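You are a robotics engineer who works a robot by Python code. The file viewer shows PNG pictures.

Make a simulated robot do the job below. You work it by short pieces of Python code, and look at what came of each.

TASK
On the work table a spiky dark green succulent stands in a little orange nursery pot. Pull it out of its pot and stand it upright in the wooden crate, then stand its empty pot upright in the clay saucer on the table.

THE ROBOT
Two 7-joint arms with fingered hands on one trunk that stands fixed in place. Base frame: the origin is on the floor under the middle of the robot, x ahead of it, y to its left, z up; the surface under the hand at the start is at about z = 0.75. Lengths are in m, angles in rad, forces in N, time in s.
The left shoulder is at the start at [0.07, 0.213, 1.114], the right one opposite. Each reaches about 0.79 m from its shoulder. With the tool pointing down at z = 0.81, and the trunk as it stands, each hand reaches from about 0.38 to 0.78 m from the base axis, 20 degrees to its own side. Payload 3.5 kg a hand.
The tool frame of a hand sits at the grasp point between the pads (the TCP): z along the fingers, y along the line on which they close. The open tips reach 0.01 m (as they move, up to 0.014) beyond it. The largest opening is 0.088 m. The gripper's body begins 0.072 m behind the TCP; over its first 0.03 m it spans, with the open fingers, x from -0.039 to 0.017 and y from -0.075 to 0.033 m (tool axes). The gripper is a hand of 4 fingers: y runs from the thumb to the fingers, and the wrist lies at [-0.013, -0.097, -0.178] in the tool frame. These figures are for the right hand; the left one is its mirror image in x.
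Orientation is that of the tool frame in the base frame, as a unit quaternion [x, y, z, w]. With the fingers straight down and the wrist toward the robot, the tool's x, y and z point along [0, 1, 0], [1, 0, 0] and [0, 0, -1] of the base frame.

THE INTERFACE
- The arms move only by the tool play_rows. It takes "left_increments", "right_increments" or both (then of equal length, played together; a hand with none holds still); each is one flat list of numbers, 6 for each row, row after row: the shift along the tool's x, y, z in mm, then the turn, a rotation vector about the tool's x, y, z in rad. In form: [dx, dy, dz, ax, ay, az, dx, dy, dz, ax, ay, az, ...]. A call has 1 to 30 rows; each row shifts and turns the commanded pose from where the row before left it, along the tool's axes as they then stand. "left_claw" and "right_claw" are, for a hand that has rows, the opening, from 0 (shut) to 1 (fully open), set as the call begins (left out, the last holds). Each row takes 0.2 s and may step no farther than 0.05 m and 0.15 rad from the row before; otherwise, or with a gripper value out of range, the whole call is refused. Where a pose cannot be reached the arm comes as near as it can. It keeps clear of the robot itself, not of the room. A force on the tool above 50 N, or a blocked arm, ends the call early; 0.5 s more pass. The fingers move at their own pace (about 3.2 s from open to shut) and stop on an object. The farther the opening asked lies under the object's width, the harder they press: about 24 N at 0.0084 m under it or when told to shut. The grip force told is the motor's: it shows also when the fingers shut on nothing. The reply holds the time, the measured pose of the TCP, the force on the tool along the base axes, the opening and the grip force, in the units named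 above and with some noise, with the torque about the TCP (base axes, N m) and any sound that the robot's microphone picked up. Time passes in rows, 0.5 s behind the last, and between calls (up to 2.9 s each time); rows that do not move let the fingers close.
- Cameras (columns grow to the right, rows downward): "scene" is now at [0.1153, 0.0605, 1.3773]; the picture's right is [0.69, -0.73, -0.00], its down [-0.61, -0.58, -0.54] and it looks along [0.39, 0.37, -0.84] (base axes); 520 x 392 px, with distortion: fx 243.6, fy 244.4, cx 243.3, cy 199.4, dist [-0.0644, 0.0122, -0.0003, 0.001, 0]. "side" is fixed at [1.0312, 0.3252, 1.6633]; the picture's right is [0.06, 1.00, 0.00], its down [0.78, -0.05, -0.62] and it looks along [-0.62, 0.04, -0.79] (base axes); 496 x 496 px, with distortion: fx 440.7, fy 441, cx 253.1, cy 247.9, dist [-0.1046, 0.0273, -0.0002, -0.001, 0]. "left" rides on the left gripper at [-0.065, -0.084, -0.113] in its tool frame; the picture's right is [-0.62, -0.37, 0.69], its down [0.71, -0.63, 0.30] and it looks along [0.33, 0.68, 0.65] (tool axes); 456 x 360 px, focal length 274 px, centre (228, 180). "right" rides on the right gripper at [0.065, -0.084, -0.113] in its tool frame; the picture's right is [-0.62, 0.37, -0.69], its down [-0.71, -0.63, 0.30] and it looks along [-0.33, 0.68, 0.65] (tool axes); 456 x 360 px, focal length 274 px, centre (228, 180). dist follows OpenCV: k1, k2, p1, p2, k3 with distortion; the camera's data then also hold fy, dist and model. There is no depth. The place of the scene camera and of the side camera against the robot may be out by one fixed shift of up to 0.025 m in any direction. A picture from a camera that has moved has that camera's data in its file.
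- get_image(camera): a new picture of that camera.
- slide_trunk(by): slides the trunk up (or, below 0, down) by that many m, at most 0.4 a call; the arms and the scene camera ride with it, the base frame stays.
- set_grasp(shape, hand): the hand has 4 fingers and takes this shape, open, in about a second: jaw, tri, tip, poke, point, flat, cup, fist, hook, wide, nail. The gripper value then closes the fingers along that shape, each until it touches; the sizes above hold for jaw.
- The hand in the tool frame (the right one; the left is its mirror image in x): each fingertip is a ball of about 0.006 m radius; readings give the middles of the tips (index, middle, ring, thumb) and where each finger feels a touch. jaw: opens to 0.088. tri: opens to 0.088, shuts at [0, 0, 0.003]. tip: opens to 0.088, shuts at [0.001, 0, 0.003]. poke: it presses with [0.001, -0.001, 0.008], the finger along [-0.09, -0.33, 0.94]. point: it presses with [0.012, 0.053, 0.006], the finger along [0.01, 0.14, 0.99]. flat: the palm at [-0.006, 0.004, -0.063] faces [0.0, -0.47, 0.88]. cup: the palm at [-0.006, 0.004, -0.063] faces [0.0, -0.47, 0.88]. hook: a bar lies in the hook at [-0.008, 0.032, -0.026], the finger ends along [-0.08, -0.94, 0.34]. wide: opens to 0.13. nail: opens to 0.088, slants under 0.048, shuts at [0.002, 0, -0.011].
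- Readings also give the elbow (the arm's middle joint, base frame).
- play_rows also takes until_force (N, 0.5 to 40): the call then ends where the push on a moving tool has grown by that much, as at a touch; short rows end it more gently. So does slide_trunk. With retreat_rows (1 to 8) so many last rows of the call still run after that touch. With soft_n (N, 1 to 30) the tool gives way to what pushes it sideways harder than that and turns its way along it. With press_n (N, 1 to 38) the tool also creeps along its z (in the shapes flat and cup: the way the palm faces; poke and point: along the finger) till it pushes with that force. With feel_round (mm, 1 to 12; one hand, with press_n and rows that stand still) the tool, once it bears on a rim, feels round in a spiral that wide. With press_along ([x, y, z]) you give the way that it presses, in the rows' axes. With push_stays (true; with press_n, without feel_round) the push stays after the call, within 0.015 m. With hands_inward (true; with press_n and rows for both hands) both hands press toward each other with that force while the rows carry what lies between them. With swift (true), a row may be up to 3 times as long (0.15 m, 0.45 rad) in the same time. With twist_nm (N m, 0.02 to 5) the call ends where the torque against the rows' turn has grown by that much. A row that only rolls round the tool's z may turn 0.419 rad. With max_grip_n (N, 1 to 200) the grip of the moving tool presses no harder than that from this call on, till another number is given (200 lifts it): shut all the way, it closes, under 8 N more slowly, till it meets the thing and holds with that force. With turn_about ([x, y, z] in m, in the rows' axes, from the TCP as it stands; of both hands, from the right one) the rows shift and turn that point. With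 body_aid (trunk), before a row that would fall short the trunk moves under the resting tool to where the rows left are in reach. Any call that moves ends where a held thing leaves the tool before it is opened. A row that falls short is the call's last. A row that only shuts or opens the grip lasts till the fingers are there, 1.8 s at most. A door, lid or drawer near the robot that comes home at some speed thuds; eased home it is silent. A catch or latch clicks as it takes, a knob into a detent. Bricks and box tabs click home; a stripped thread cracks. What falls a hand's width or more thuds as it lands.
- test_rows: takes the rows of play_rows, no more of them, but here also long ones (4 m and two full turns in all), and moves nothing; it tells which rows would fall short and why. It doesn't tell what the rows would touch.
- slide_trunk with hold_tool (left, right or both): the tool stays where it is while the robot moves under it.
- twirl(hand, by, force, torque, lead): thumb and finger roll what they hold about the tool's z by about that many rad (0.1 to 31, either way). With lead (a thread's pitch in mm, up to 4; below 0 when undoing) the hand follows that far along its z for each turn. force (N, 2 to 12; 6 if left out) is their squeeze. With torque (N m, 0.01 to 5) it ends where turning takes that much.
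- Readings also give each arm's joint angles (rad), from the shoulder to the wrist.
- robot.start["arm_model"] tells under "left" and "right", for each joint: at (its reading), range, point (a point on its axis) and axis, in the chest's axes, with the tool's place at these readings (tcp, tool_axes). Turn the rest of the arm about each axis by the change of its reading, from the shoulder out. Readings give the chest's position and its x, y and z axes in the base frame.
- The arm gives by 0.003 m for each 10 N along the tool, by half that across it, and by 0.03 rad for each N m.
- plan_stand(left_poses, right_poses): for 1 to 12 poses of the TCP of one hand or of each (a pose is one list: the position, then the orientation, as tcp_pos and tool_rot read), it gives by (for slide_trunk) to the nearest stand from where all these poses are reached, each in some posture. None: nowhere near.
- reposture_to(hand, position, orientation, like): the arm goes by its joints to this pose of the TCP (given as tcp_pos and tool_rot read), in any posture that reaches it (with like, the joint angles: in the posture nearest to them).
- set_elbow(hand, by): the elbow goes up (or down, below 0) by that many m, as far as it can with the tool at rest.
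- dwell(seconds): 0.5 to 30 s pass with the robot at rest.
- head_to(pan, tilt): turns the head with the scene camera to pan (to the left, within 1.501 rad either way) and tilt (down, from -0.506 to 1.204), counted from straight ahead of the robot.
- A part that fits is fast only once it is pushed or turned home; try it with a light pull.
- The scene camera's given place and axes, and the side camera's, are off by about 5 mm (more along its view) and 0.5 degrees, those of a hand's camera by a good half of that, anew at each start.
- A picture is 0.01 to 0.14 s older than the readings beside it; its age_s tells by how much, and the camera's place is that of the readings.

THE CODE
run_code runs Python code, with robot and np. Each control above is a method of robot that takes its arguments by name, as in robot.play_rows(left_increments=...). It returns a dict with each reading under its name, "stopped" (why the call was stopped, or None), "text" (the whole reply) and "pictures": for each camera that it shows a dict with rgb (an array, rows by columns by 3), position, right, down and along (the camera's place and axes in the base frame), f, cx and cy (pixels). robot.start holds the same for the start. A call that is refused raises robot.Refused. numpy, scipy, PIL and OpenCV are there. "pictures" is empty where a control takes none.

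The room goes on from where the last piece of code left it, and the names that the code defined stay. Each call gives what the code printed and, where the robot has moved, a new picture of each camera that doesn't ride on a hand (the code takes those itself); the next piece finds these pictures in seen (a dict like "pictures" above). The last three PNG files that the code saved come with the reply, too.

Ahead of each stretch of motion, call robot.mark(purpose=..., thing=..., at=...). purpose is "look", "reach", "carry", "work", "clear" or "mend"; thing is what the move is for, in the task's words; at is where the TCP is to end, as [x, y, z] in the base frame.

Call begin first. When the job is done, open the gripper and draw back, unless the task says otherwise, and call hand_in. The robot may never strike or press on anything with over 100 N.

Request:
begin()

```text
The code runs in /workdir/runs/start0.
clock: 0.0
left_tcp_pos: [0.3122, 0.4458, 1.0138]
left_tool_rot: [0.707, 0.708, -0.002, 0.0]
left_contact_force: [0.0, -0.3, 0.6]
left_wrist_torque: [-0.01, -0.01, 0.01]
left_finger_gap: 0.0876
left_finger_force: 0.0
left_shape: jaw
left_fingertips: [[-0.0049, 0.0494, 0.002], [0.0091, 0.0498, 0.0028], [0.0227, 0.0501, -0.0001], [0.0001, -0.0498, 0.0006]]
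left_joint angles: [2.873, 0.12, -1.323, 2.283, -0.899, -0.288, -0.848]
left_elbow: [0.1511, 0.2764, 1.3928]
right_tcp_pos: [0.5824, 0.0572, 1.1065]
right_tool_rot: [0.707, 0.708, -0.001, 0.0]
right_contact_force: [0.7, 0.5, -0.4]
right_wrist_torque: [0.01, 0.0, 0.0]
right_finger_gap: 0.0877
right_finger_force: 0.1
right_shape: jaw
right_fingertips: [[0.0045, 0.0486, 0.0019], [-0.0091, 0.0497, 0.0032], [-0.0228, 0.0506, 0.0001], [0.0, -0.0506, 0.0015]]
right_joint angles: [2.405, -0.248, 0.925, 1.019, 1.042, -0.504, -0.227]
right_elbow: [0.27, -0.119, 1.3097]
trunk travel left (down, up): [-0.677, 0.163]
chest position: [0.0023, 0.003, 1.1128]
chest axes: [[1.0, 0.0004, -0.0025], [-0.0004, 1.0, -0.0017], [0.0025, 0.0017, 1.0]]
head pan, tilt: [0.756, 1.002]
at 0 s; pictures: scene, side
```

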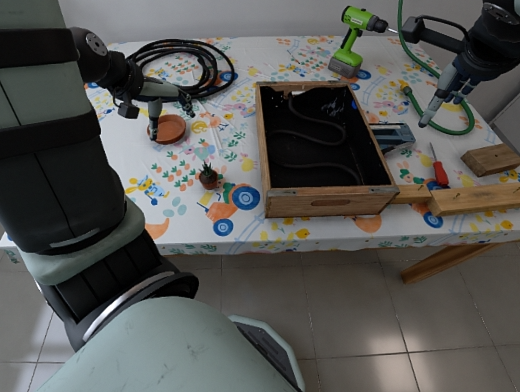

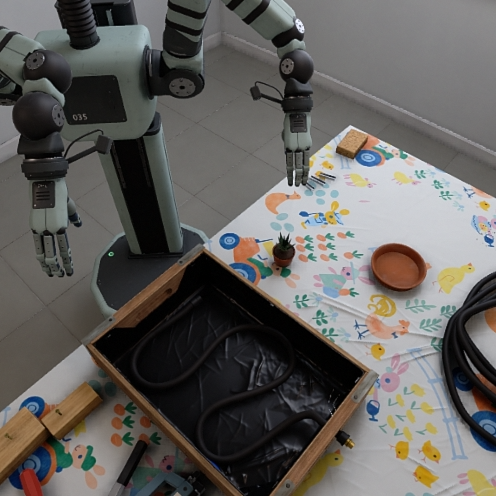

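```python
from PIL import Image
import cv2
print(robot.start.keys())
P={}
for c in ['scene','side','left','right']:
    r=robot.get_image(camera=c)
    P[c]=r['pictures'][c]
    print(c,{k:v for k,v in P[c].items() if k!='rgb'})
def crop(p,box,s,name):
    im=Image.fromarray(p['rgb']).crop(box)
    im=im.resize((im.width*s,im.height*s),Image.BICUBIC); im.save(name)
crop(P['side'],(240,210,340,290),10,'a.png')
crop(P['scene'],(140,100,270,210),8,'b.png')
crop(P['left'],(0,0,456,360),2,'c.png')
print(robot.start['arm_model'])
```

```text
dict_keys(['stopped', 'text', 'clock', 'left_tcp_pos', 'left_tool_rot', 'left_contact_force', 'left_wrist_torque', 'left_finger_gap', 'left_finger_force', 'left_shape', 'left_fingertips', 'left_joint angles', 'left_elbow', 'right_tcp_pos', 'right_tool_rot', 'right_contact_force', 'right_wrist_torque', 'right_finger_gap', 'right_finger_force', 'right_shape', 'right_fingertips', 'right_joint angles', 'right_elbow', 'trunk travel left (down, up)', 'chest position', 'chest axes', 'head pan, tilt', 'pictures', 'arm_model'])
scene {'position': array([0.1153, 0.0605, 1.3773]), 'right': array([ 6.856e-01, -7.279e-01, -5.000e-04]), 'down': array([-0.6147, -0.5786, -0.536 ]), 'along': array([ 0.3899,  0.3678, -0.8442]), 'f': 243.6, 'cx': 243.3, 'cy': 199.4, 'fy': 244.4, 'dist': array([-0.0644,  0.0122, -0.0003,  0.001 ,  0.    ]), 'model': 'radial', 'age_s': 0.053}
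side {'position': array([1.0312, 0.3252, 1.6633]), 'right': array([0.0581, 0.9983, 0.    ]), 'down': array([ 0.7842, -0.0456, -0.6189]), 'along': array([-0.6178,  0.0359, -0.7855]), 'f': 440.7, 'cx': 253.1, 'cy': 247.9, 'fy': 441.0, 'dist': array([-0.1046,  0.0273, -0.0002, -0.001 ,  0.    ]), 'model': 'radial', 'age_s': 0.038}
left {'position': array([0.2289, 0.3811, 1.1271]), 'right': array([-0.3689, -0.6215, -0.691 ]), 'down': array([-0.6314,  0.7133, -0.3043]), 'along': array([ 0.682 ,  0.3242, -0.6556]), 'f': 274.3, 'cx': 228.0, 'cy': 180.0, 'age_s': 0.045}
right {'position': array([0.4989, 0.1224, 1.22  ]), 'right': array([ 0.3688, -0.6201,  0.6925]), 'down': array([-0.6306, -0.7142, -0.3036]), 'along': array([ 0.6829, -0.3248, -0.6545]), 'f': 274.3, 'cx': 228.0, 'cy': 180.0, 'age_s': 0.039}
{'left': {'at': [2.87246, 0.12095, -1.32244, 2.28219, -0.89937, -0.28728, -0.8491], 'range': [[-1.15192, 2.96706], [-0.40143, 2.56563], [-2.56563, 2.56563], [0.03491, 2.51327], [-1.46608, 1.46608], [-2.00713, 2.00713], [-3.00197, 3.00197]], 'point': [[0.0672, 0.1435, 0.0006], [0.0672, 0.211, 0.0007], [0.0904, 0.2216, 0.0855], [0.1504, 0.274, 0.2782], [0.1568, 0.4391, 0.1278], [0.2095, 0.4546, 0.0808], [0.2428, 0.4547, 0.037]], 'axis': [[0.0, -1.0, -0.0017], [-0.9647, -0.0004, 0.2635], [-0.2616, -0.119, -0.9578], [-0.9429, 0.2436, 0.2272], [0.3328, 0.7186, 0.6106], [0.5979, -0.6615, 0.4526], [-0.605, -0.002, 0.7962]], 'slides': [False, False, False, False, False, False, False], 'tcp': [0.3071, 0.4425, -0.0967], 'tool_axes': [[-0.0003, 1.0, 0.0023], [1.0, 0.0003, 0.004], [0.004, 0.0023, -1.0]]}, 'right': {'at': [2.40559, -0.24784, 0.92433, 1.01892, 1.04266, -0.5051, -0.22619], 'range': [[-1.15192, 2.96706], [-0.40143, 2.56563], [-2.56563, 2.56563], [0.03491, 2.51327], [-1.46608,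 1.46608], [-2.00713, 2.00713], [-3.00197, 3.00197]], 'point': [[0.0672, -0.1473, 0.0001], [0.0672, -0.2148, 0.0], [0.1247, -0.1932, 0.0638], [0.2679, -0.1203, 0.1968], [0.4142, 0.0485, 0.2032], [0.4796, 0.0408, 0.1734], [0.5129, 0.0409, 0.1296]], 'axis': [[0.0, -1.0, -0.0017], [0.7429, 0.0011, -0.6695], [0.649, 0.2441, 0.7206], [-0.6919, 0.5833, 0.4256], [-0.3868, 0.1983, -0.9006], [-0.178, -0.9743, -0.1381], [0.6047, 0.0024, -0.7964]], 'slides': [False, False, False, False, False, False, False], 'tcp': [0.5771, 0.0539, -0.004], 'tool_axes': [[-0.0006, 1.0, 0.0026], [1.0, 0.0006, 0.0036], [0.0036, 0.0026, -1.0]]}}
at 0 s; pictures: a.png, b.png, c.png
```

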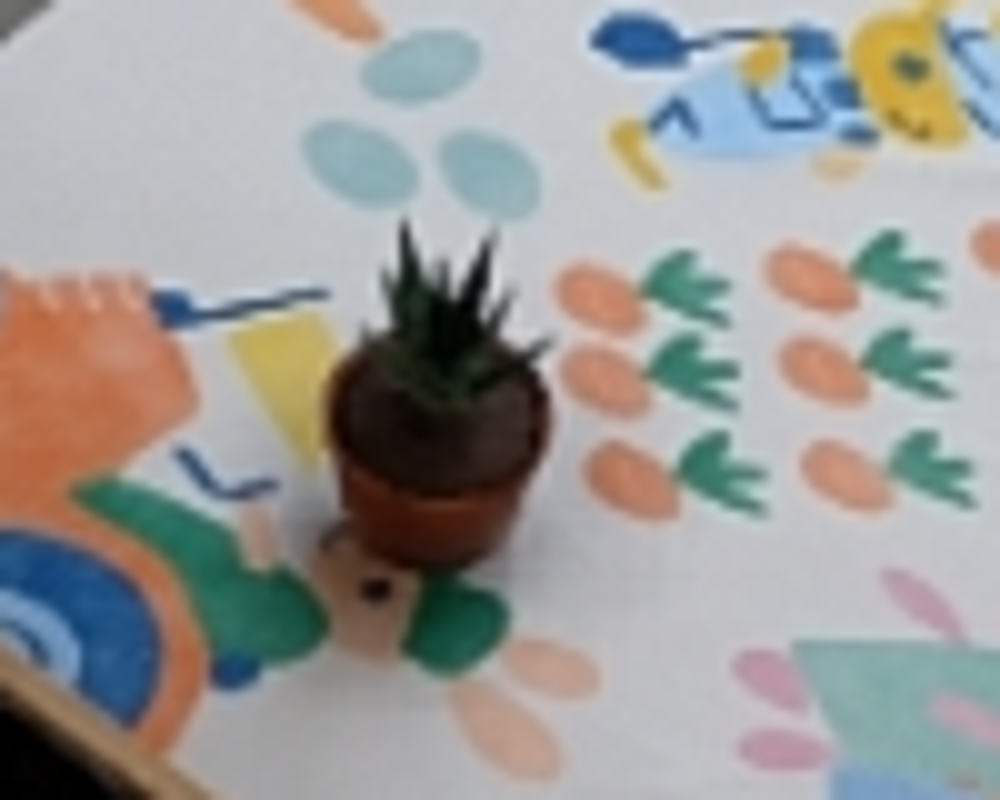

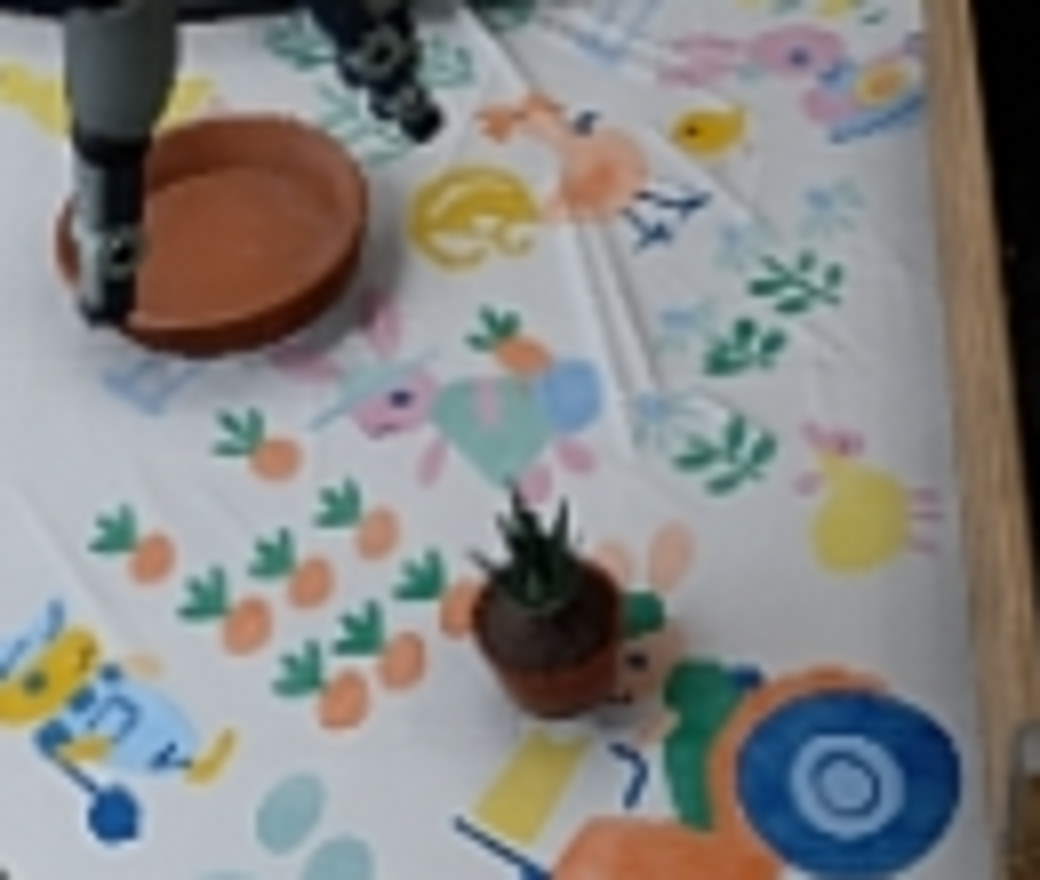

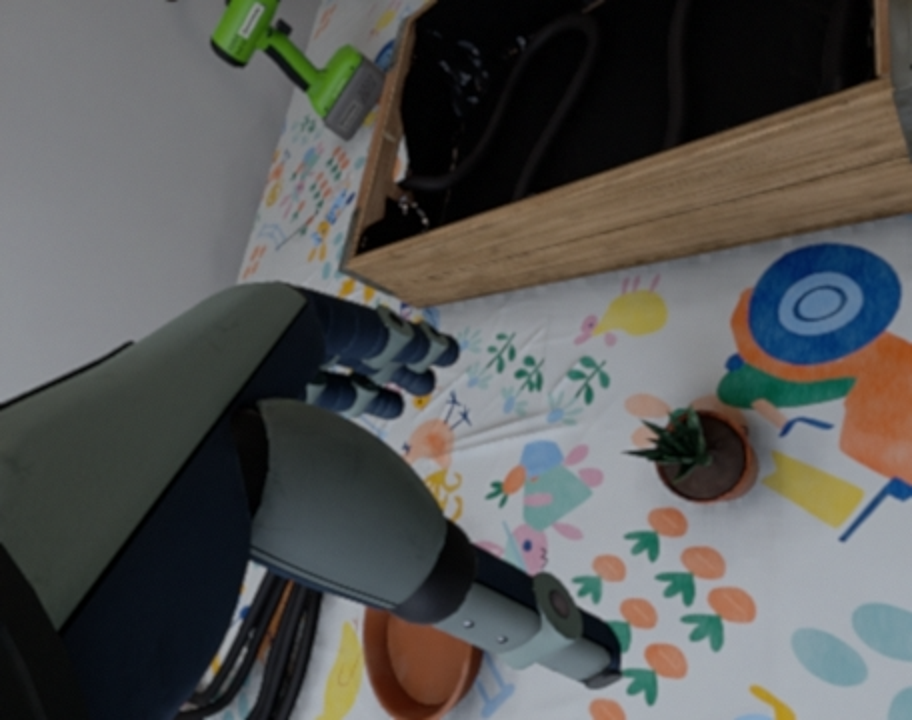

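```python
def crop(p,box,s,name,g=1.0):
    a=p['rgb']
    if g!=1: a=(255*(a/255.)**g).astype(np.uint8)
    im=Image.fromarray(a).crop(box)
    im=im.resize((int(im.width*s),int(im.height*s)),Image.BICUBIC); im.save(name)
crop(P['side'],(70,230,400,496),3.5,'a.png',0.55)
crop(P['scene'],(240,70,420,230),6,'b.png',0.55)
crop(P['right'],(0,0,456,360),2.5,'c.png',0.6)
```

```text
at 0 s; pictures: a.png, b.png, c.png
```

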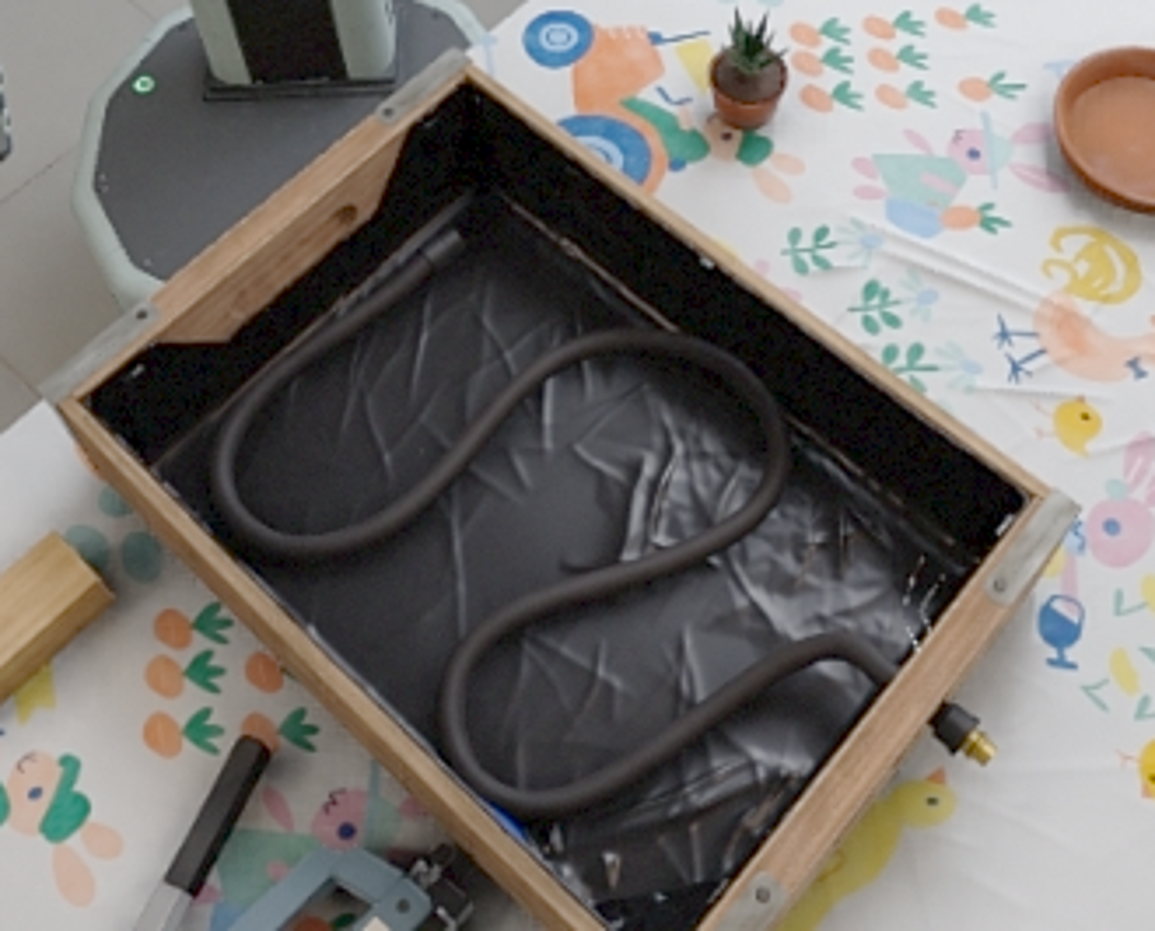

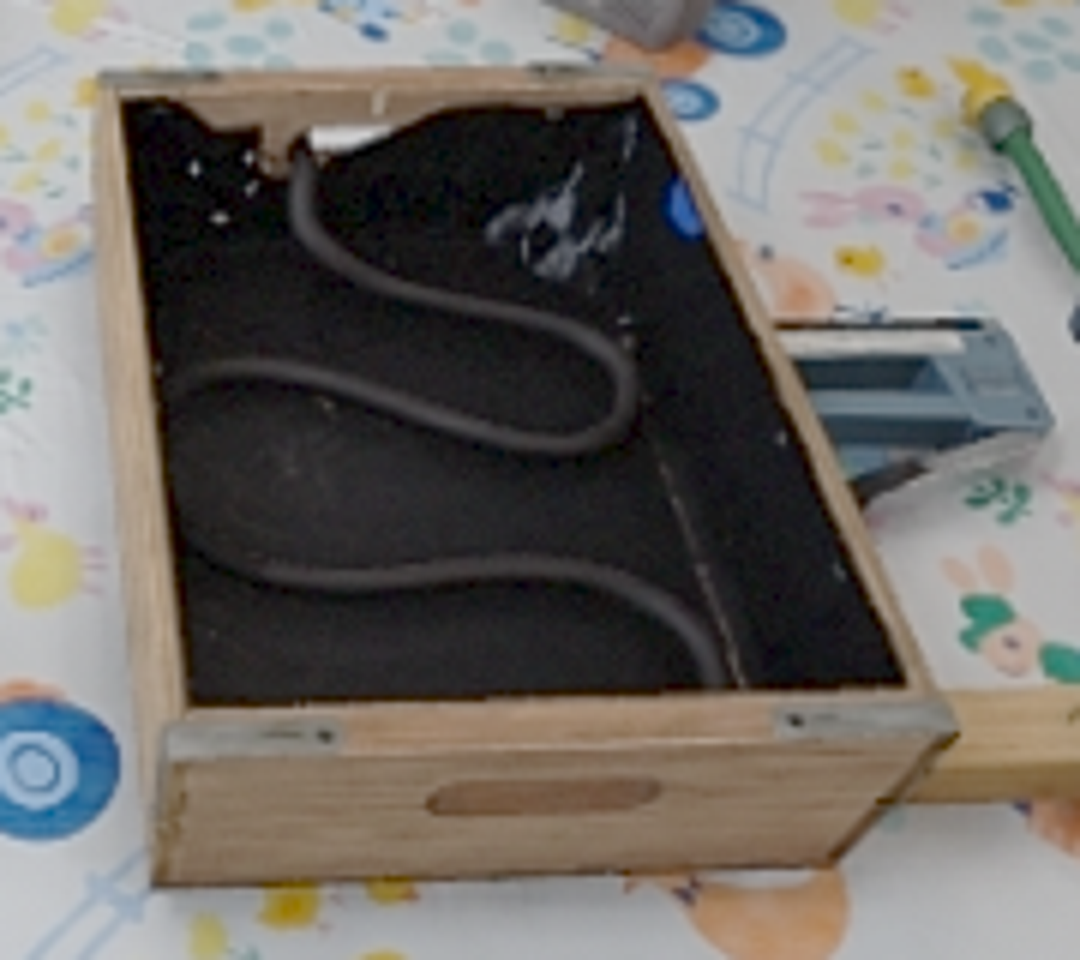

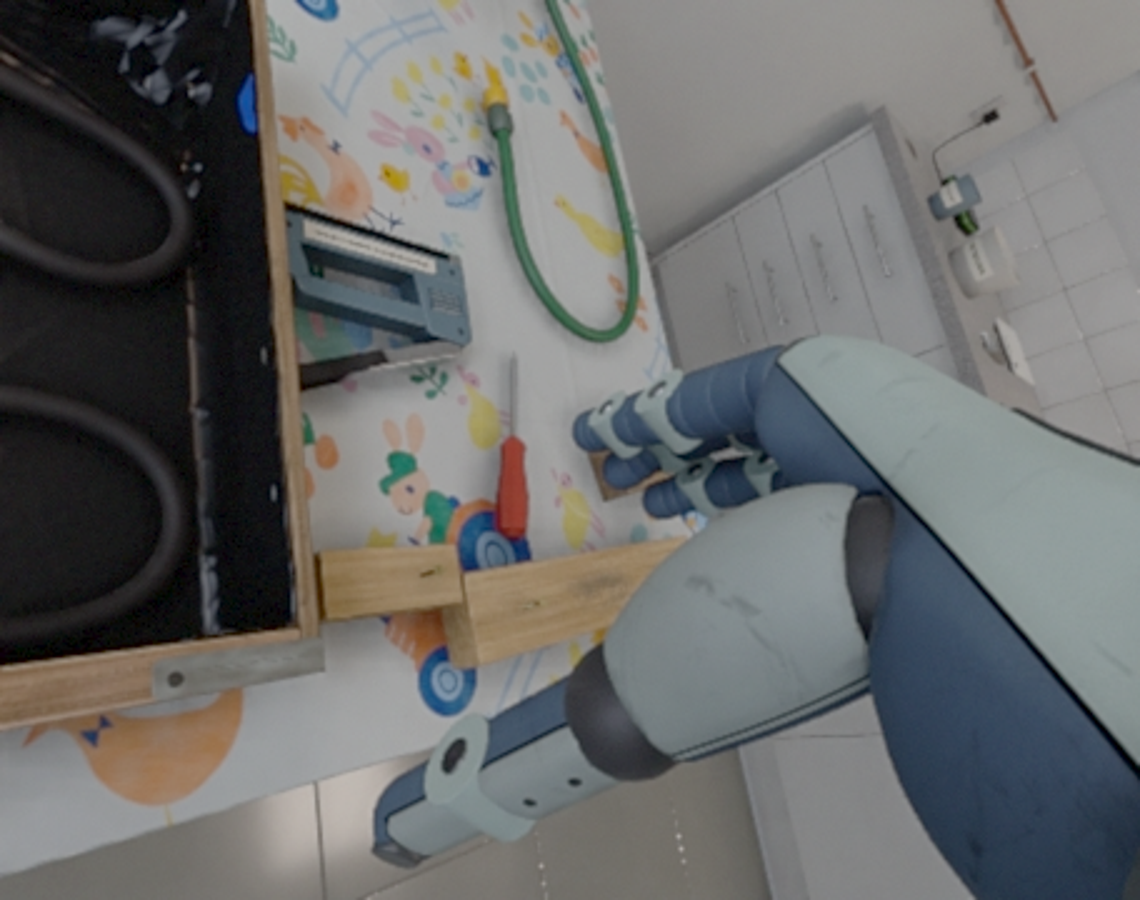

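```python
from scipy.spatial.transform import Rotation as Rot
from scipy.optimize import least_squares
np.set_printoptions(precision=4,suppress=True)
def KD(p):
    K=np.array([[p['f'],0,p['cx']],[0,p.get('fy',p['f']),p['cy']],[0,0,1.]])
    return K,np.array(p.get('dist',np.zeros(5)),float)
def Rc(p):
    M=np.array([p['right'],p['down'],p['along']],float)
    u,s,vt=np.linalg.svd(M); return u@vt
def proj(p,X):
    X=np.atleast_2d(np.array(X,float)); K,D=KD(p)
    c=(X-p['position'])@Rc(p).T
    x=c[:,0]/c[:,2];y=c[:,1]/c[:,2];r2=x*x+y*y
    k=1+D[0]*r2+D[1]*r2**2+D[4]*r2**3
    xd=x*k+2*D[2]*x*y+D[3]*(r2+2*x*x); yd=y*k+D[2]*(r2+2*y*y)+2*D[3]*x*y
    return np.stack([K[0,0]*xd+K[0,2],K[1,1]*yd+K[1,2]],1)
def ray(p,uv):
    K,D=KD(p)
    n=cv2.undistortPointsIter(np.array([[uv]],float),K,D,None,None,(3,50,1e-9))[0,0]
    d=Rc(p).T@np.array([n[0],n[1],1]); return d/np.linalg.norm(d)
def onz(p,uv,z):
    d=ray(p,uv); return p['position']+d*(z-p['position'][2])/d[2]
def tri(obs):
    A=np.zeros((3,3));b=np.zeros(3)
    for p,uv in obs:
        d=ray(p,uv);M=np.eye(3)-np.outer(d,d);A+=M;b+=M@p['position']
    X=np.linalg.solve(A,b)
    return X,[np.round(proj(p,X)[0]-uv,1) for p,uv in obs]
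def ortho(p,z,x0,x1,y0,y1,res):
    xs=np.arange(x1,x0,-res);ys=np.arange(y1,y0,-res)
    Y,X=np.meshgrid(ys,xs)
    pts=np.stack([X.ravel(),Y.ravel(),np.full(X.size,z)],1)
    uv=proj(p,pts).astype(np.float32)
    c=(pts-p['position'])@Rc(p).T
    bad=(c[:,2]<=0)|(np.hypot(c[:,0],c[:,1])/np.abs(c[:,2])>1.7)
    uv[bad]=-10
    uv=uv.reshape(X.shape+(2,))
    return cv2.remap(p['rgb'],uv[...,0],uv[...,1],cv2.INTER_CUBIC)
# average several frames for less grain
def avg(c,n=6):
    ps=[robot.get_image(camera=c)['pictures'][c] for i in range(n)]
    p=dict(ps[-1]); p['rgb']=np.mean([q['rgb'].astype(float) for q in ps],0).round().astype(np.uint8)
    for k in ['position','right','down','along']: p[k]=np.mean([q[k] for q in ps],0)
    return p
P={c:avg(c) for c in ['scene','side','left','right']}
P0=dict(P)
ims=[ortho(P[c],0.75,0.1,0.65,0.25,0.75,0.001) for c in ['scene','side','left']]
Image.fromarray(np.hstack(ims)).save('a.png')
print(robot.get_image(camera='left')['text'])
```

```text
taken
at 0 s; pictures: a.png
```

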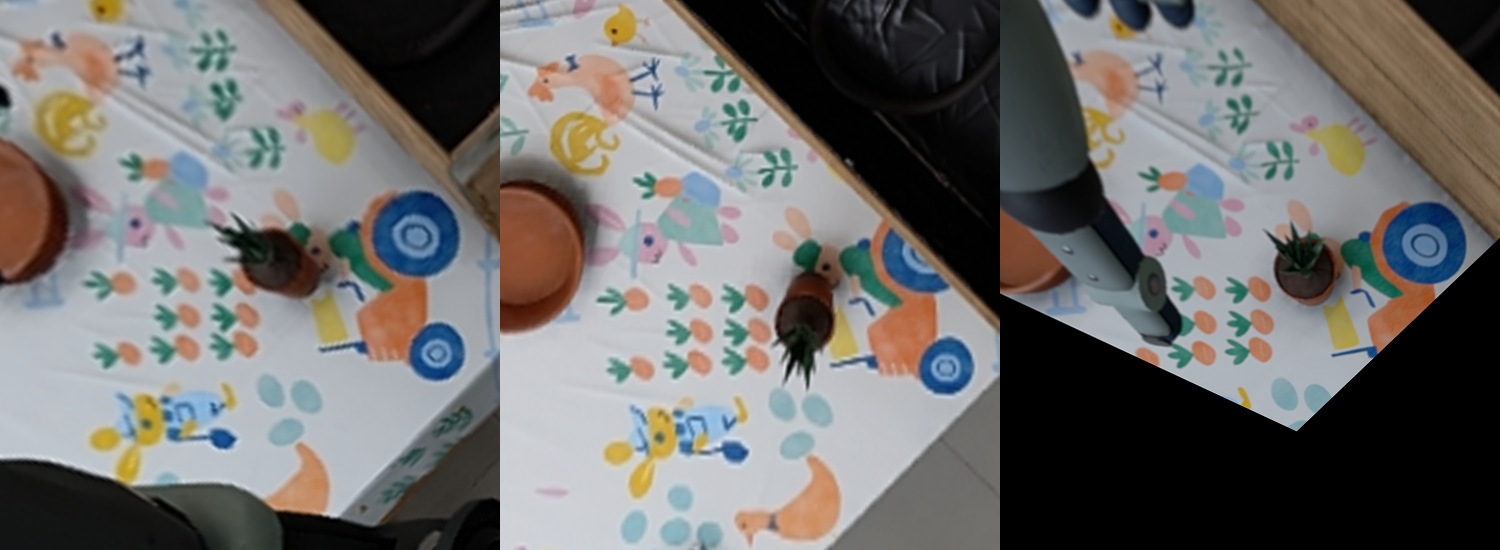

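```python
S=robot.start
def tips(r,h):
    R=Rot.from_quat(r[h+'_tool_rot']).as_matrix()
    return np.array(r[h+'_tcp_pos'])+np.array(r[h+'_fingertips'])@R.T
from PIL import ImageDraw
def view(p,box,s,pts=None,g=1.0,lines=None,rad=3):
    a=p['rgb']
    if g!=1: a=(255*(a/255.)**g).astype(np.uint8)
    im=Image.fromarray(a).crop(box)
    im=im.resize((int(im.width*s),int(im.height*s)),Image.BICUBIC)
    d=ImageDraw.Draw(im)
    f=lambda uv:((uv[0]+.5-box[0])*s,(uv[1]+.5-box[1])*s)
    if pts is not None:
        for uv in proj(p,pts):
            x,y=f(uv); d.ellipse((x-rad,y-rad,x+rad,y+rad),outline=(255,0,0))
    if lines is not None:
        for L in lines:
            d.line([f(uv) for uv in proj(p,L)],fill=(0,255,255),width=1)
    return im
def hcat(ims,name):
    W=sum(i.width for i in ims);H=max(i.height for i in ims)
    o=Image.new('RGB',(W,H));x=0
    for i in ims:o.paste(i,(x,0));x+=i.width
    o.save(name)
TL=tips(S,'left');TR=tips(S,'right')
hcat([view(P['side'],(270,130,330,200),10,TL,.7),view(P['side'],(25,200,95,290),10,TR,.7)],'a.png')
hcat([view(P['scene'],(135,85,205,150),10,TL,.7),view(P['scene'],(410,70,480,140),10,TR,.7)],'b.png')
hcat([view(P['left'],(150,140,330,360),4,TL,.7),view(P['right'],(130,140,310,360),4,TR,.7)],'c.png')
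```

```text
at 0 s; pictures: a.png, b.png, c.png
```

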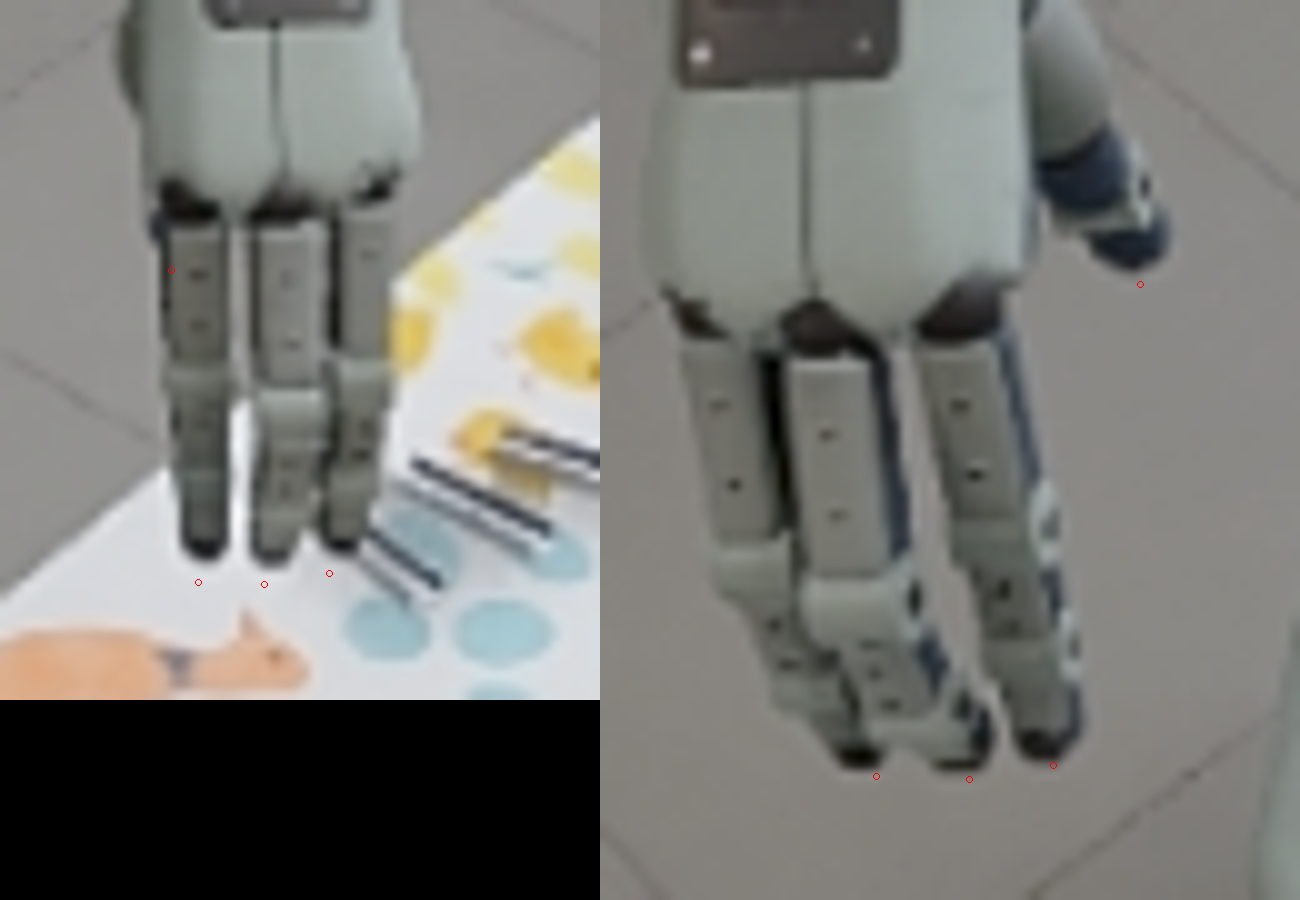

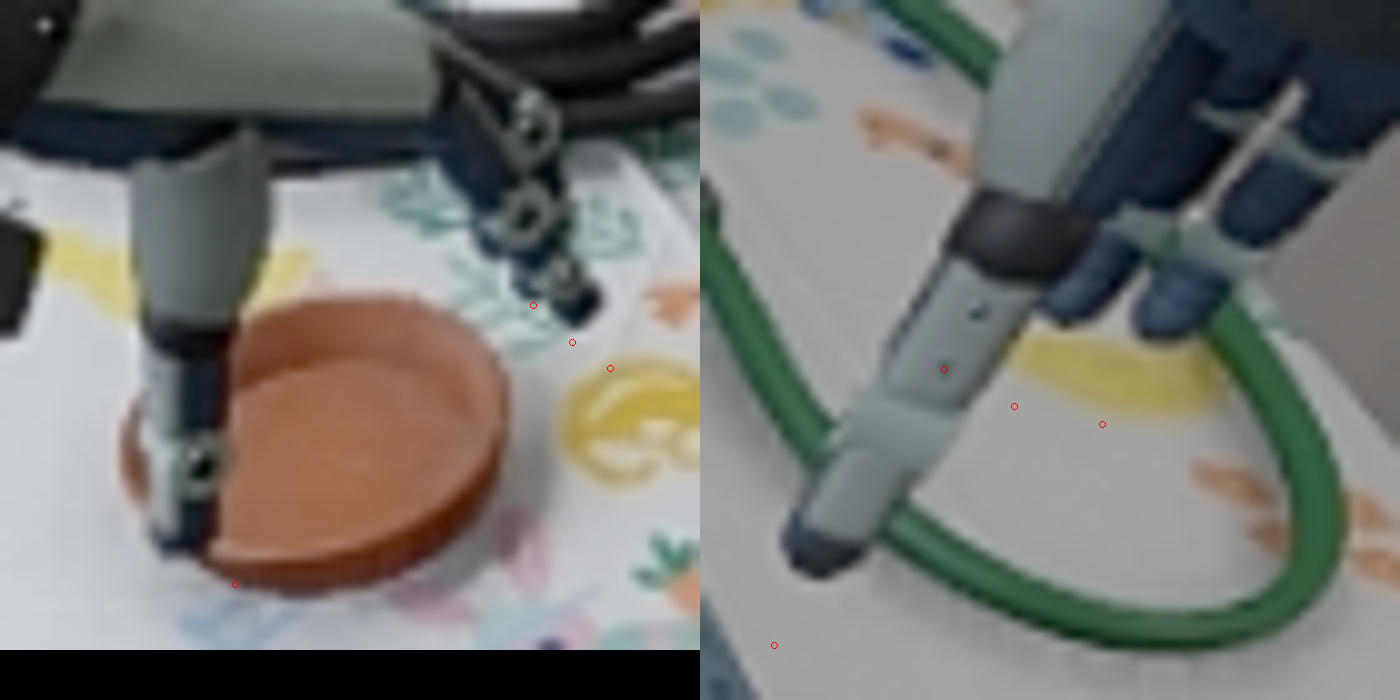

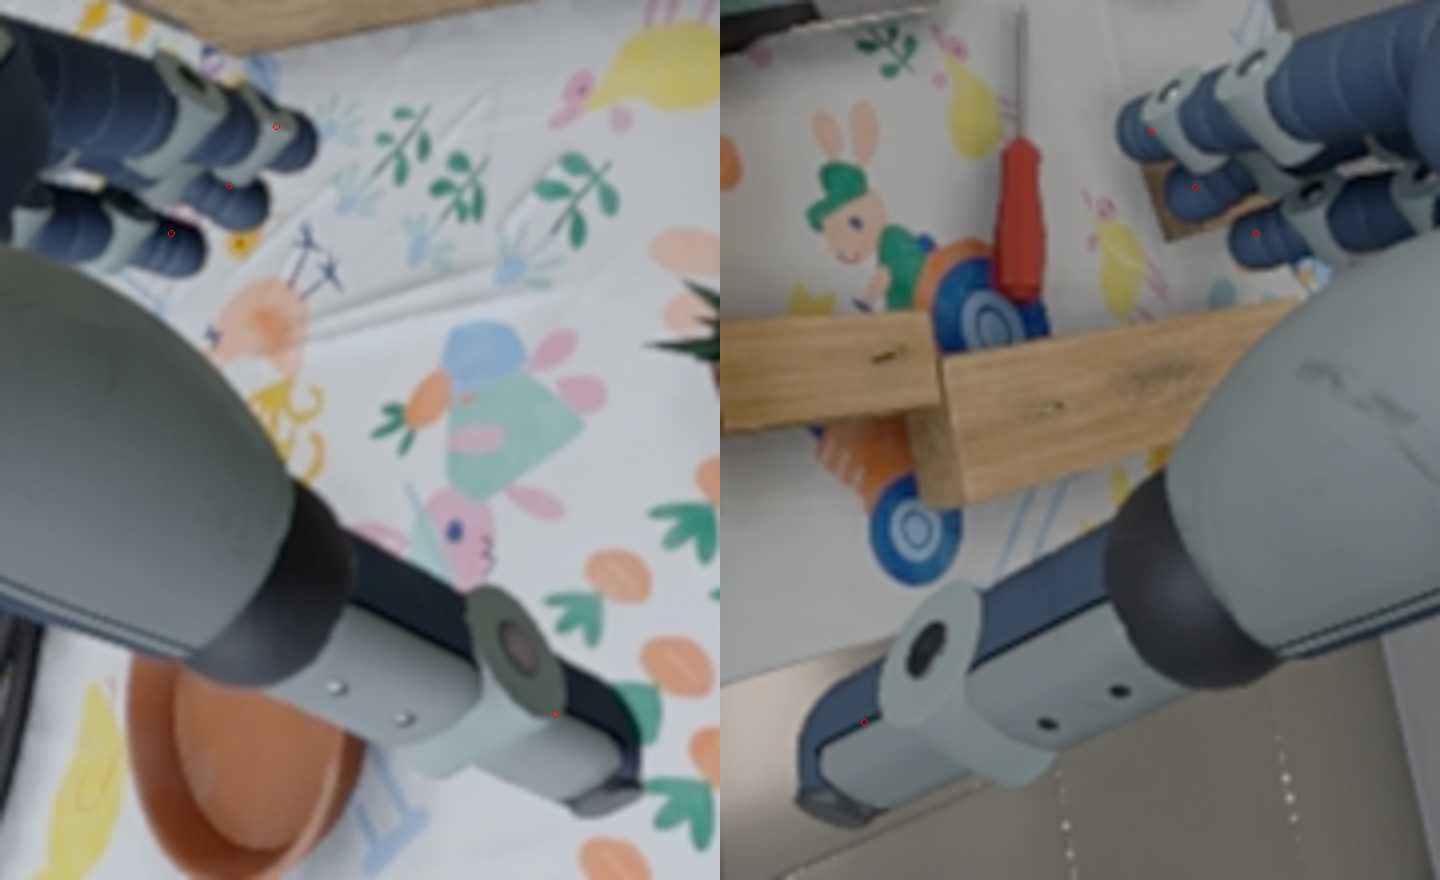

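```python
def cp(box,s,xy,off=0): return np.array([box[0]+(xy[0]-off)/s-.5,box[1]+xy[1]/s-.5])
tipobs=[('side',TL[0],cp((270,130),10,(204,535))),('side',TL[1],cp((270,130),10,(271,541))),('side',TL[2],cp((270,130),10,(342,528))),
('side',TR[2],cp((25,200),10,(860,735),600)),('side',TR[1],cp((25,200),10,(960,738),600)),('side',TR[0],cp((25,200),10,(1045,728),600)),('side',TR[3],cp((25,200),10,(1133,238),600)),
('scene',TL[0],cp((135,85),10,(577,299))),('scene',TL[3],cp((135,85),10,(192,520))),
('scene',TR[2],cp((410,70),10,(1168,305),700)),('scene',TR[1],cp((410,70),10,(1072,290),700)),('scene',TR[3],cp((410,70),10,(830,528),700)),
('left',TL[0],cp((150,140),4,(286,141))),('left',TL[1],cp((150,140),4,(238,200))),('left',TL[2],cp((150,140),4,(176,247))),
('right',TR[0],cp((130,140),4,(1150,131),720)),('right',TR[1],cp((130,140),4,(1197,190),720)),('right',TR[2],cp((130,140),4,(1259,238),720))]
def adj(p,v):
    # v: shift (3) and rotation (3), both in the camera's own axes
    q=dict(p);M=Rc(p)
    q['position']=p['position']+M.T@v[:3]
    M2=Rot.from_rotvec(v[3:6]).as_matrix().T@M
    q['right'],q['down'],q['along']=M2
    return q
def match(pa,pb,z,box,res=0.0015,half=16,srch=20,th=0.85,step=14):
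    A=ortho(pa,z,*box,res);B=ortho(pb,z,*box,res)
    ma=A.sum(2)>0;mb=B.sum(2)>0
    A=cv2.GaussianBlur(A,(0,0),1).astype(np.float32);B=cv2.GaussianBlur(B,(0,0),1).astype(np.float32)
    out=[]
    for i in range(half+srch,A.shape[0]-half-srch,step):
        for j in range(half+srch,A.shape[1]-half-srch,step):
            t=A[i-half:i+half+1,j-half:j+half+1]
            if not ma[i-half:i+half+1,j-half:j+half+1].all() or t.mean()<90 or t.min(2).min()<3 and t.max(2).min()<25: continue
            g=t.mean(2);gy,gx=np.gradient(g);e=np.linalg.eigvalsh([[np.mean(gx*gx),np.mean(gx*gy)],[np.mean(gx*gy),np.mean(gy*gy)]])
            if e[0]<4 or e[0]/e[1]<.3: continue
            r=cv2.matchTemplate(B[i-half-srch:i+half+srch+1,j-half-srch:j+half+srch+1],t,cv2.TM_CCOEFF_NORMED)
            k,l=np.unravel_index(r.argmax(),r.shape)
            if r[k,l]<th or k in(0,2*srch) or l in (0,2*srch): continue
            dk=.5*(r[k-1,l]-r[k+1,l])/(r[k-1,l]-2*r[k,l]+r[k+1,l]);dl=.5*(r[k,l-1]-r[k,l+1])/(r[k,l-1]-2*r[k,l]+r[k,l+1])
            Xa=[box[1]-i*res,box[3]-j*res,z];Xb=[box[1]-(i+k+dk-srch)*res,box[3]-(j+l+dl-srch)*res,z]
            out.append((proj(pa,Xa)[0],proj(pb,Xb)[0]))
    return out
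cams=['scene','side','left','right']
def BA(M):
    def res(v):
        C={c:adj(P0[c],v[6*i:6*i+6]) for i,c in enumerate(cams)};z=v[24];r=[]
        for (a,b),m in M.items():
            if not m: continue
            X=np.array([onz(C[a],u,z) for u,w in m]);r+=list(((proj(C[b],X)-np.array([w for u,w in m]))/0.7).ravel())
        for c,X,uv in tipobs: r+=list((proj(C[c],X)[0]-uv)/(0.7 if c in('scene','side') else 2))
        for i,c in enumerate(cams):
            r+=list(v[6*i:6*i+3]/(0.015 if i<2 else 0.003));r+=list(v[6*i+3:6*i+6]/(0.009 if i<2 else 0.005))
        r.append((z-.75)/.02)
        return np.array(r)
    s=least_squares(res,np.r_[np.zeros(24),.75],loss='soft_l1',x_scale=0.01)
    return s
box=(0.0,1.3,-0.5,1.2)
C=dict(P0);zt=.75
for it in range(2):
    M={(a,b):match(C[a],C[b],zt,box,srch=20 if it==0 else 5,th=.88) for a,b in [('side','scene'),('left','scene'),('left','side'),('right','scene'),('right','side')]}
    print({k:len(v) for k,v in M.items()})
    s=BA(M);v=s.x;zt=v[24];C={c:adj(P0[c],v[6*i:6*i+6]) for i,c in enumerate(cams)}
    print(v[:24].reshape(4,6),zt,np.median(np.abs(s.fun)))
print(s.fun[-25-36:-25].round(1))
CAL={c:v[6*i:6*i+6] for i,c in enumerate(cams)}
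for c in cams: print(c,C[c]['position']-P0[c]['position'])
```

```text
{('side', 'scene'): 224, ('left', 'scene'): 88, ('left', 'side'): 57, ('right', 'scene'): 3, ('right', 'side'): 13}
[[ 0.0081  0.012   0.016  -0.0013 -0.0103  0.0037]
 [-0.0046  0.0071  0.0073 -0.0007  0.0039  0.0014]
 [-0.0034 -0.0054 -0.0006 -0.0121  0.0091  0.008 ]
 [-0.0008 -0.0006  0.0016 -0.003   0.0056  0.0012]] 0.7473185003160375 0.12602354700760543
{('side', 'scene'): 237, ('left', 'scene'): 85, ('left', 'side'): 58, ('right', 'scene'): 48, ('right', 'side'): 18}
[[ 0.0074  0.011   0.0171 -0.0006 -0.0081  0.006 ]
 [-0.0046  0.0093  0.0089  0.0016  0.0035  0.0037]
 [-0.0016 -0.0022 -0.0013 -0.0006  0.0032  0.0059]
 [-0.0006 -0.0003  0.0018 -0.0018  0.0057 -0.0004]] 0.7497573212843776 0.08708810637683331
[ 0.3  0.5  0.2 -0.1 -0.6  0.1  0.3  0.1 -0.4  0.  -0.4 -0.7 -0.6  0.2
 -0.  -0.3 -0.5 -0.4 -0.1  0.2  0.4 -0.  -0.4  0.5 -0.5 -0.2 -0.3 -0.3
  0.2 -0.1 -0.1  0.2 -0.4 -0.3 -0.5 -0.5]
scene [ 0.005  -0.0055 -0.0203]
side [ 0.0015 -0.0047 -0.0127]
left [ 0.0011 -0.001   0.0026]
right [ 0.0012 -0.     -0.0015]
at 0 s; pictures: none, as the robot has not moved
```

```python
bL=(300,185,390,265);bS=(265,225,305,275);bC=(190,155,230,195)
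hcat([view(C['left'],bL,12,g=.55)],'a.png')
hcat([view(C['side'],bS,20,g=.55),view(C['scene'],bC,20,g=.55)],'b.png')
```

```text
at 0 s; pictures: a.png, b.png
```

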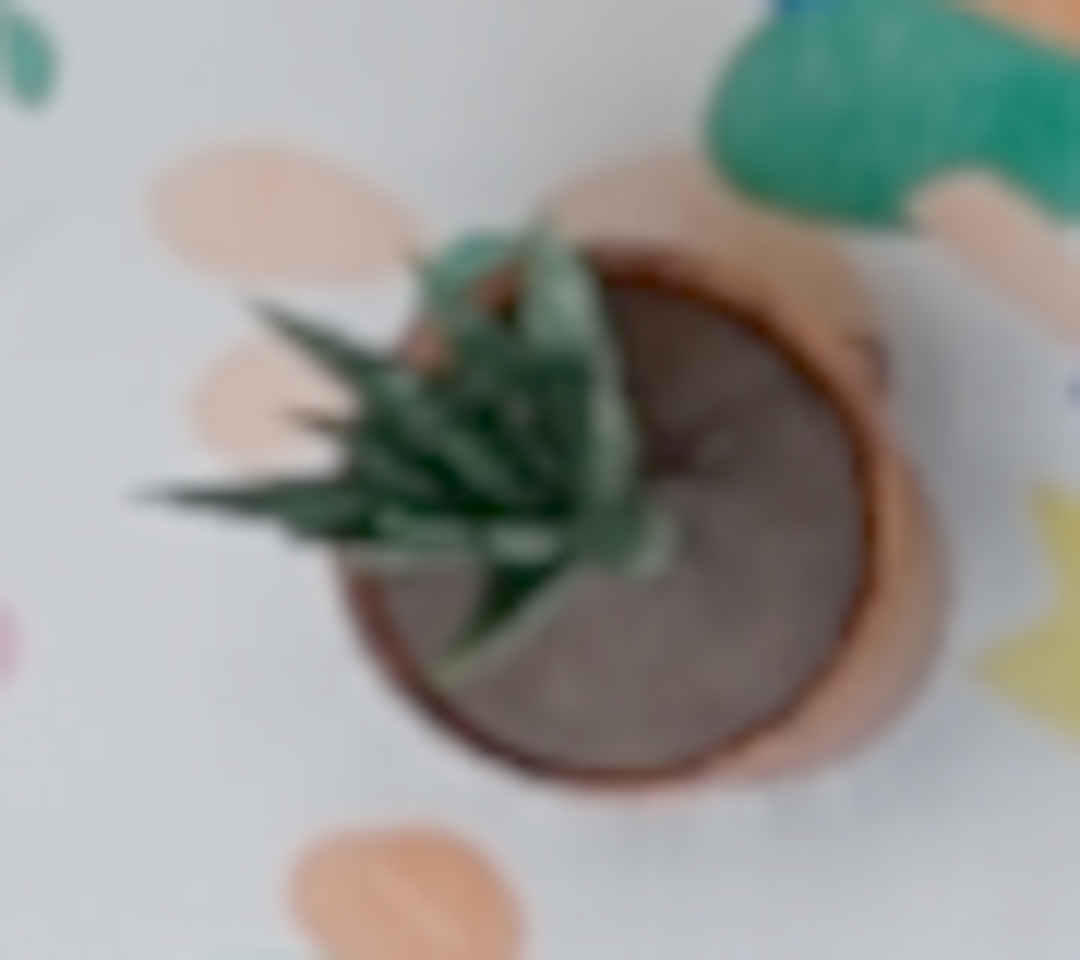

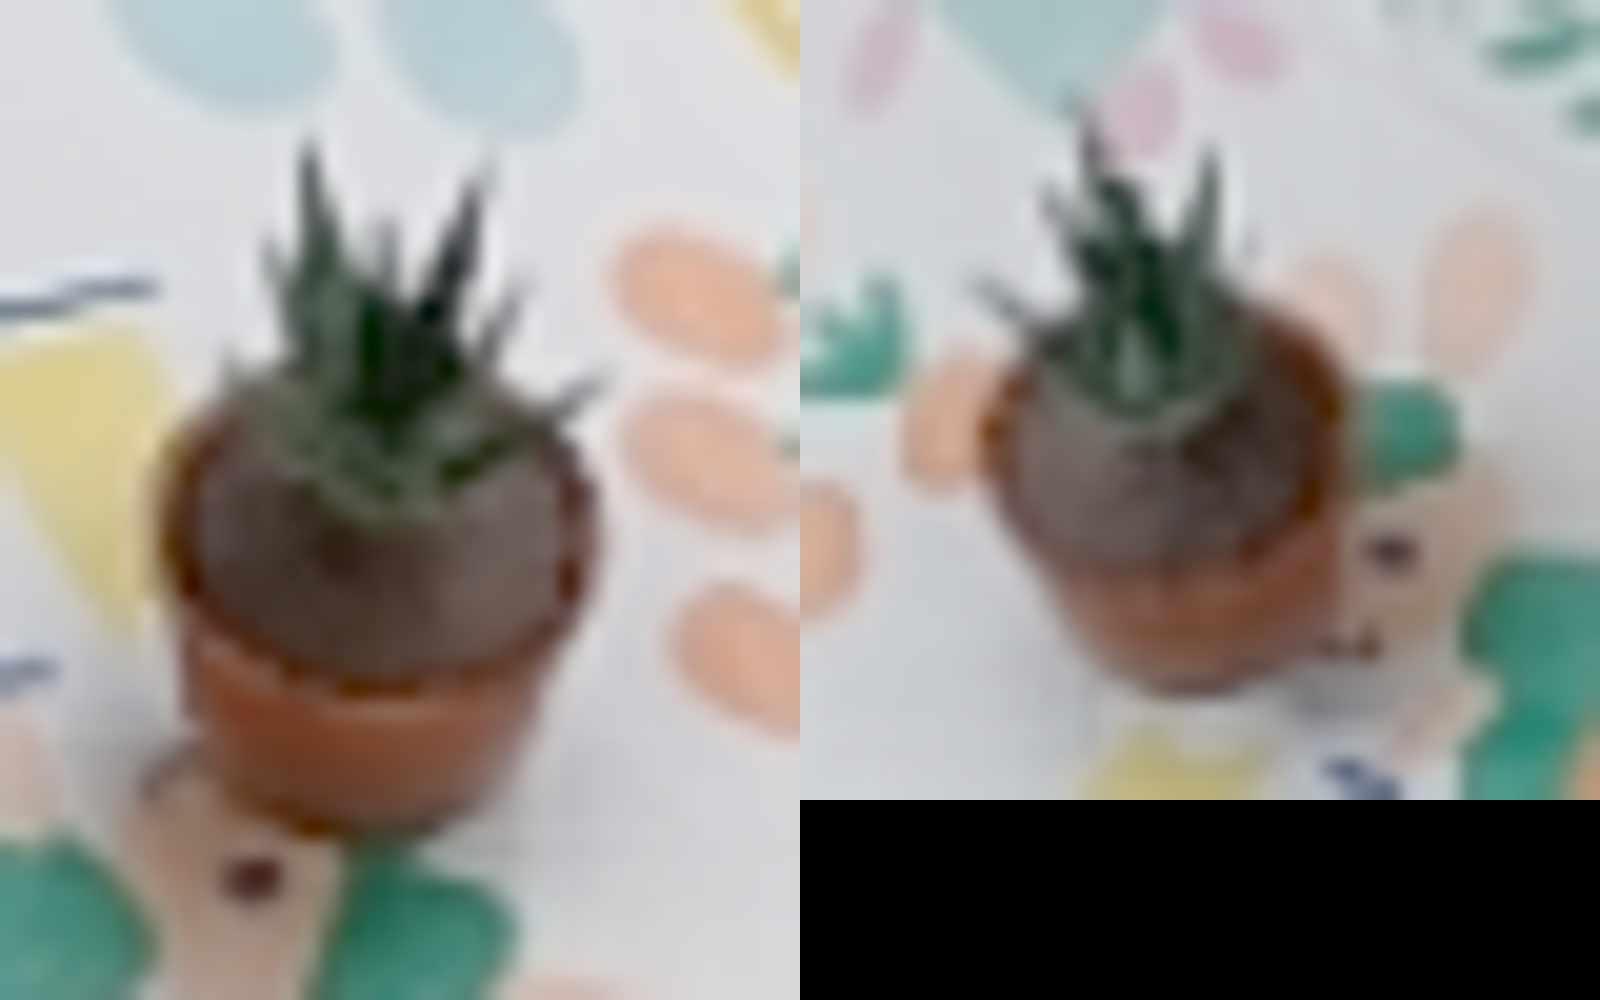

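```python
def circ(c,r,n=48):
    t=np.linspace(0,2*np.pi,n+1);return np.array(c)+np.stack([r*np.cos(t),r*np.sin(t),0*t],1)
def fitc(obs,x0,z=None):
    def res(v):
        zz=v[2] if z is None else z
        return [np.linalg.norm(onz(p,uv,zz)[:2]-v[:2])-v[3] for p,uv in obs]
    s=least_squares(res,x0);return s.x,np.round(s.fun*1000,1)
rim=[(C['left'],cp(bL,12,q)) for q in [(620,245),(760,285),(860,390),(895,520),(850,670),(740,765),(620,795),(480,760),(380,660),(335,560)]]+\
[(C['side'],cp(bS,20,q)) for q in [(155,530),(190,630),(270,685),(380,710),(500,680),(580,610),(603,530),(180,450)]]+\
[(C['scene'],cp(bC,20,q,800)) for q in [(978,440),(1010,530),(1080,585),(1160,595),(1260,555),(1330,480),(1345,400),(1290,310)]]
x,r=fitc(rim,[.37,.44,.795,.027]);print('rim',x,r);RIM=x
base=[(C['left'],cp(bL,12,q)) for q in [(950,570),(930,680),(850,755),(930,480)]]+[(C['side'],cp(bS,20,q)) for q in [(360,840),(260,815),(460,810),(215,760)]]+[(C['scene'],cp(bC,20,q,800)) for q in [(1190,698),(1100,672),(1280,665)]]
x,r=fitc(base,[.37,.44,.75,.02],z=.751);print('base',x,r);BASE=x
for l,s_,c in [((130,497),(490,155),(1075,90)),((245,297),(308,130),(1215,140))]:
    print(tri([(C['left'],cp(bL,12,l)),(C['side'],cp(bS,20,s_)),(C['scene'],cp(bC,20,c,800))]))
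L=[circ(RIM[:3],RIM[3]),circ([*BASE[:2],.75],BASE[3])]+[circ([*RIM[:2],z],.002) for z in np.arange(.79,.865,.01)]
hcat([view(C['left'],bL,7,g=.55,lines=L),view(C['side'],bS,14,g=.55,lines=L),view(C['scene'],bC,14,g=.55,lines=L)],'a.png')
# crate inner top corners
for a,b in [((470,78),(190,706)),((80,402),(908,686)),((1033,497),(120,100))]:
    print('crate',tri([(C['side'],cp((70,230),3.5,a)),(C['scene'],cp((240,70),6,b))]))
hcat([view(C['side'],(360,230,440,305),10,g=.7),view(C['scene'],(140,105,195,155),12,g=.7)],'b.png')
```

```text
rim [0.3664 0.4384 0.7881 0.0279] [ 0.6  0.6  0.3  0.2  0.  -0.2 -0.1 -0.2 -0.6  0.3 -0.1  0.9  0.5  0.4
 -0.4 -0.3  0.1 -0.7  0.2 -0.3  1.1  1.  -1.3 -1.9 -1.1  1. ]
base [0.366  0.438  0.7491 0.0211] [ 0.1  0.4  0.2  1.2  0.3  0.8 -0.5 -0.5 -0.5 -0.1 -1.3]
(array([0.3672, 0.4502, 0.8576]), [array([ 4.3, -3.7]), array([1. , 0.5]), array([-1.4, -0.8])])
(array([0.37  , 0.4274, 0.8646]), [array([ 5.7, -5. ]), array([0.7, 1.2]), array([-2.4, -1.4])])
crate (array([0.417 , 0.2475, 0.8643]), [array([-0.3,  0.1]), array([-0.3, -0.1])])
crate (array([0.6336, 0.0298, 0.8635]), [array([ 0.5, -0.1]), array([0.4, 0.1])])
crate (array([0.7214, 0.5514, 0.8618]), [array([-0.3,  0.2]), array([-0.2, -0.1])])
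at 0 s; pictures: a.png, b.png
```

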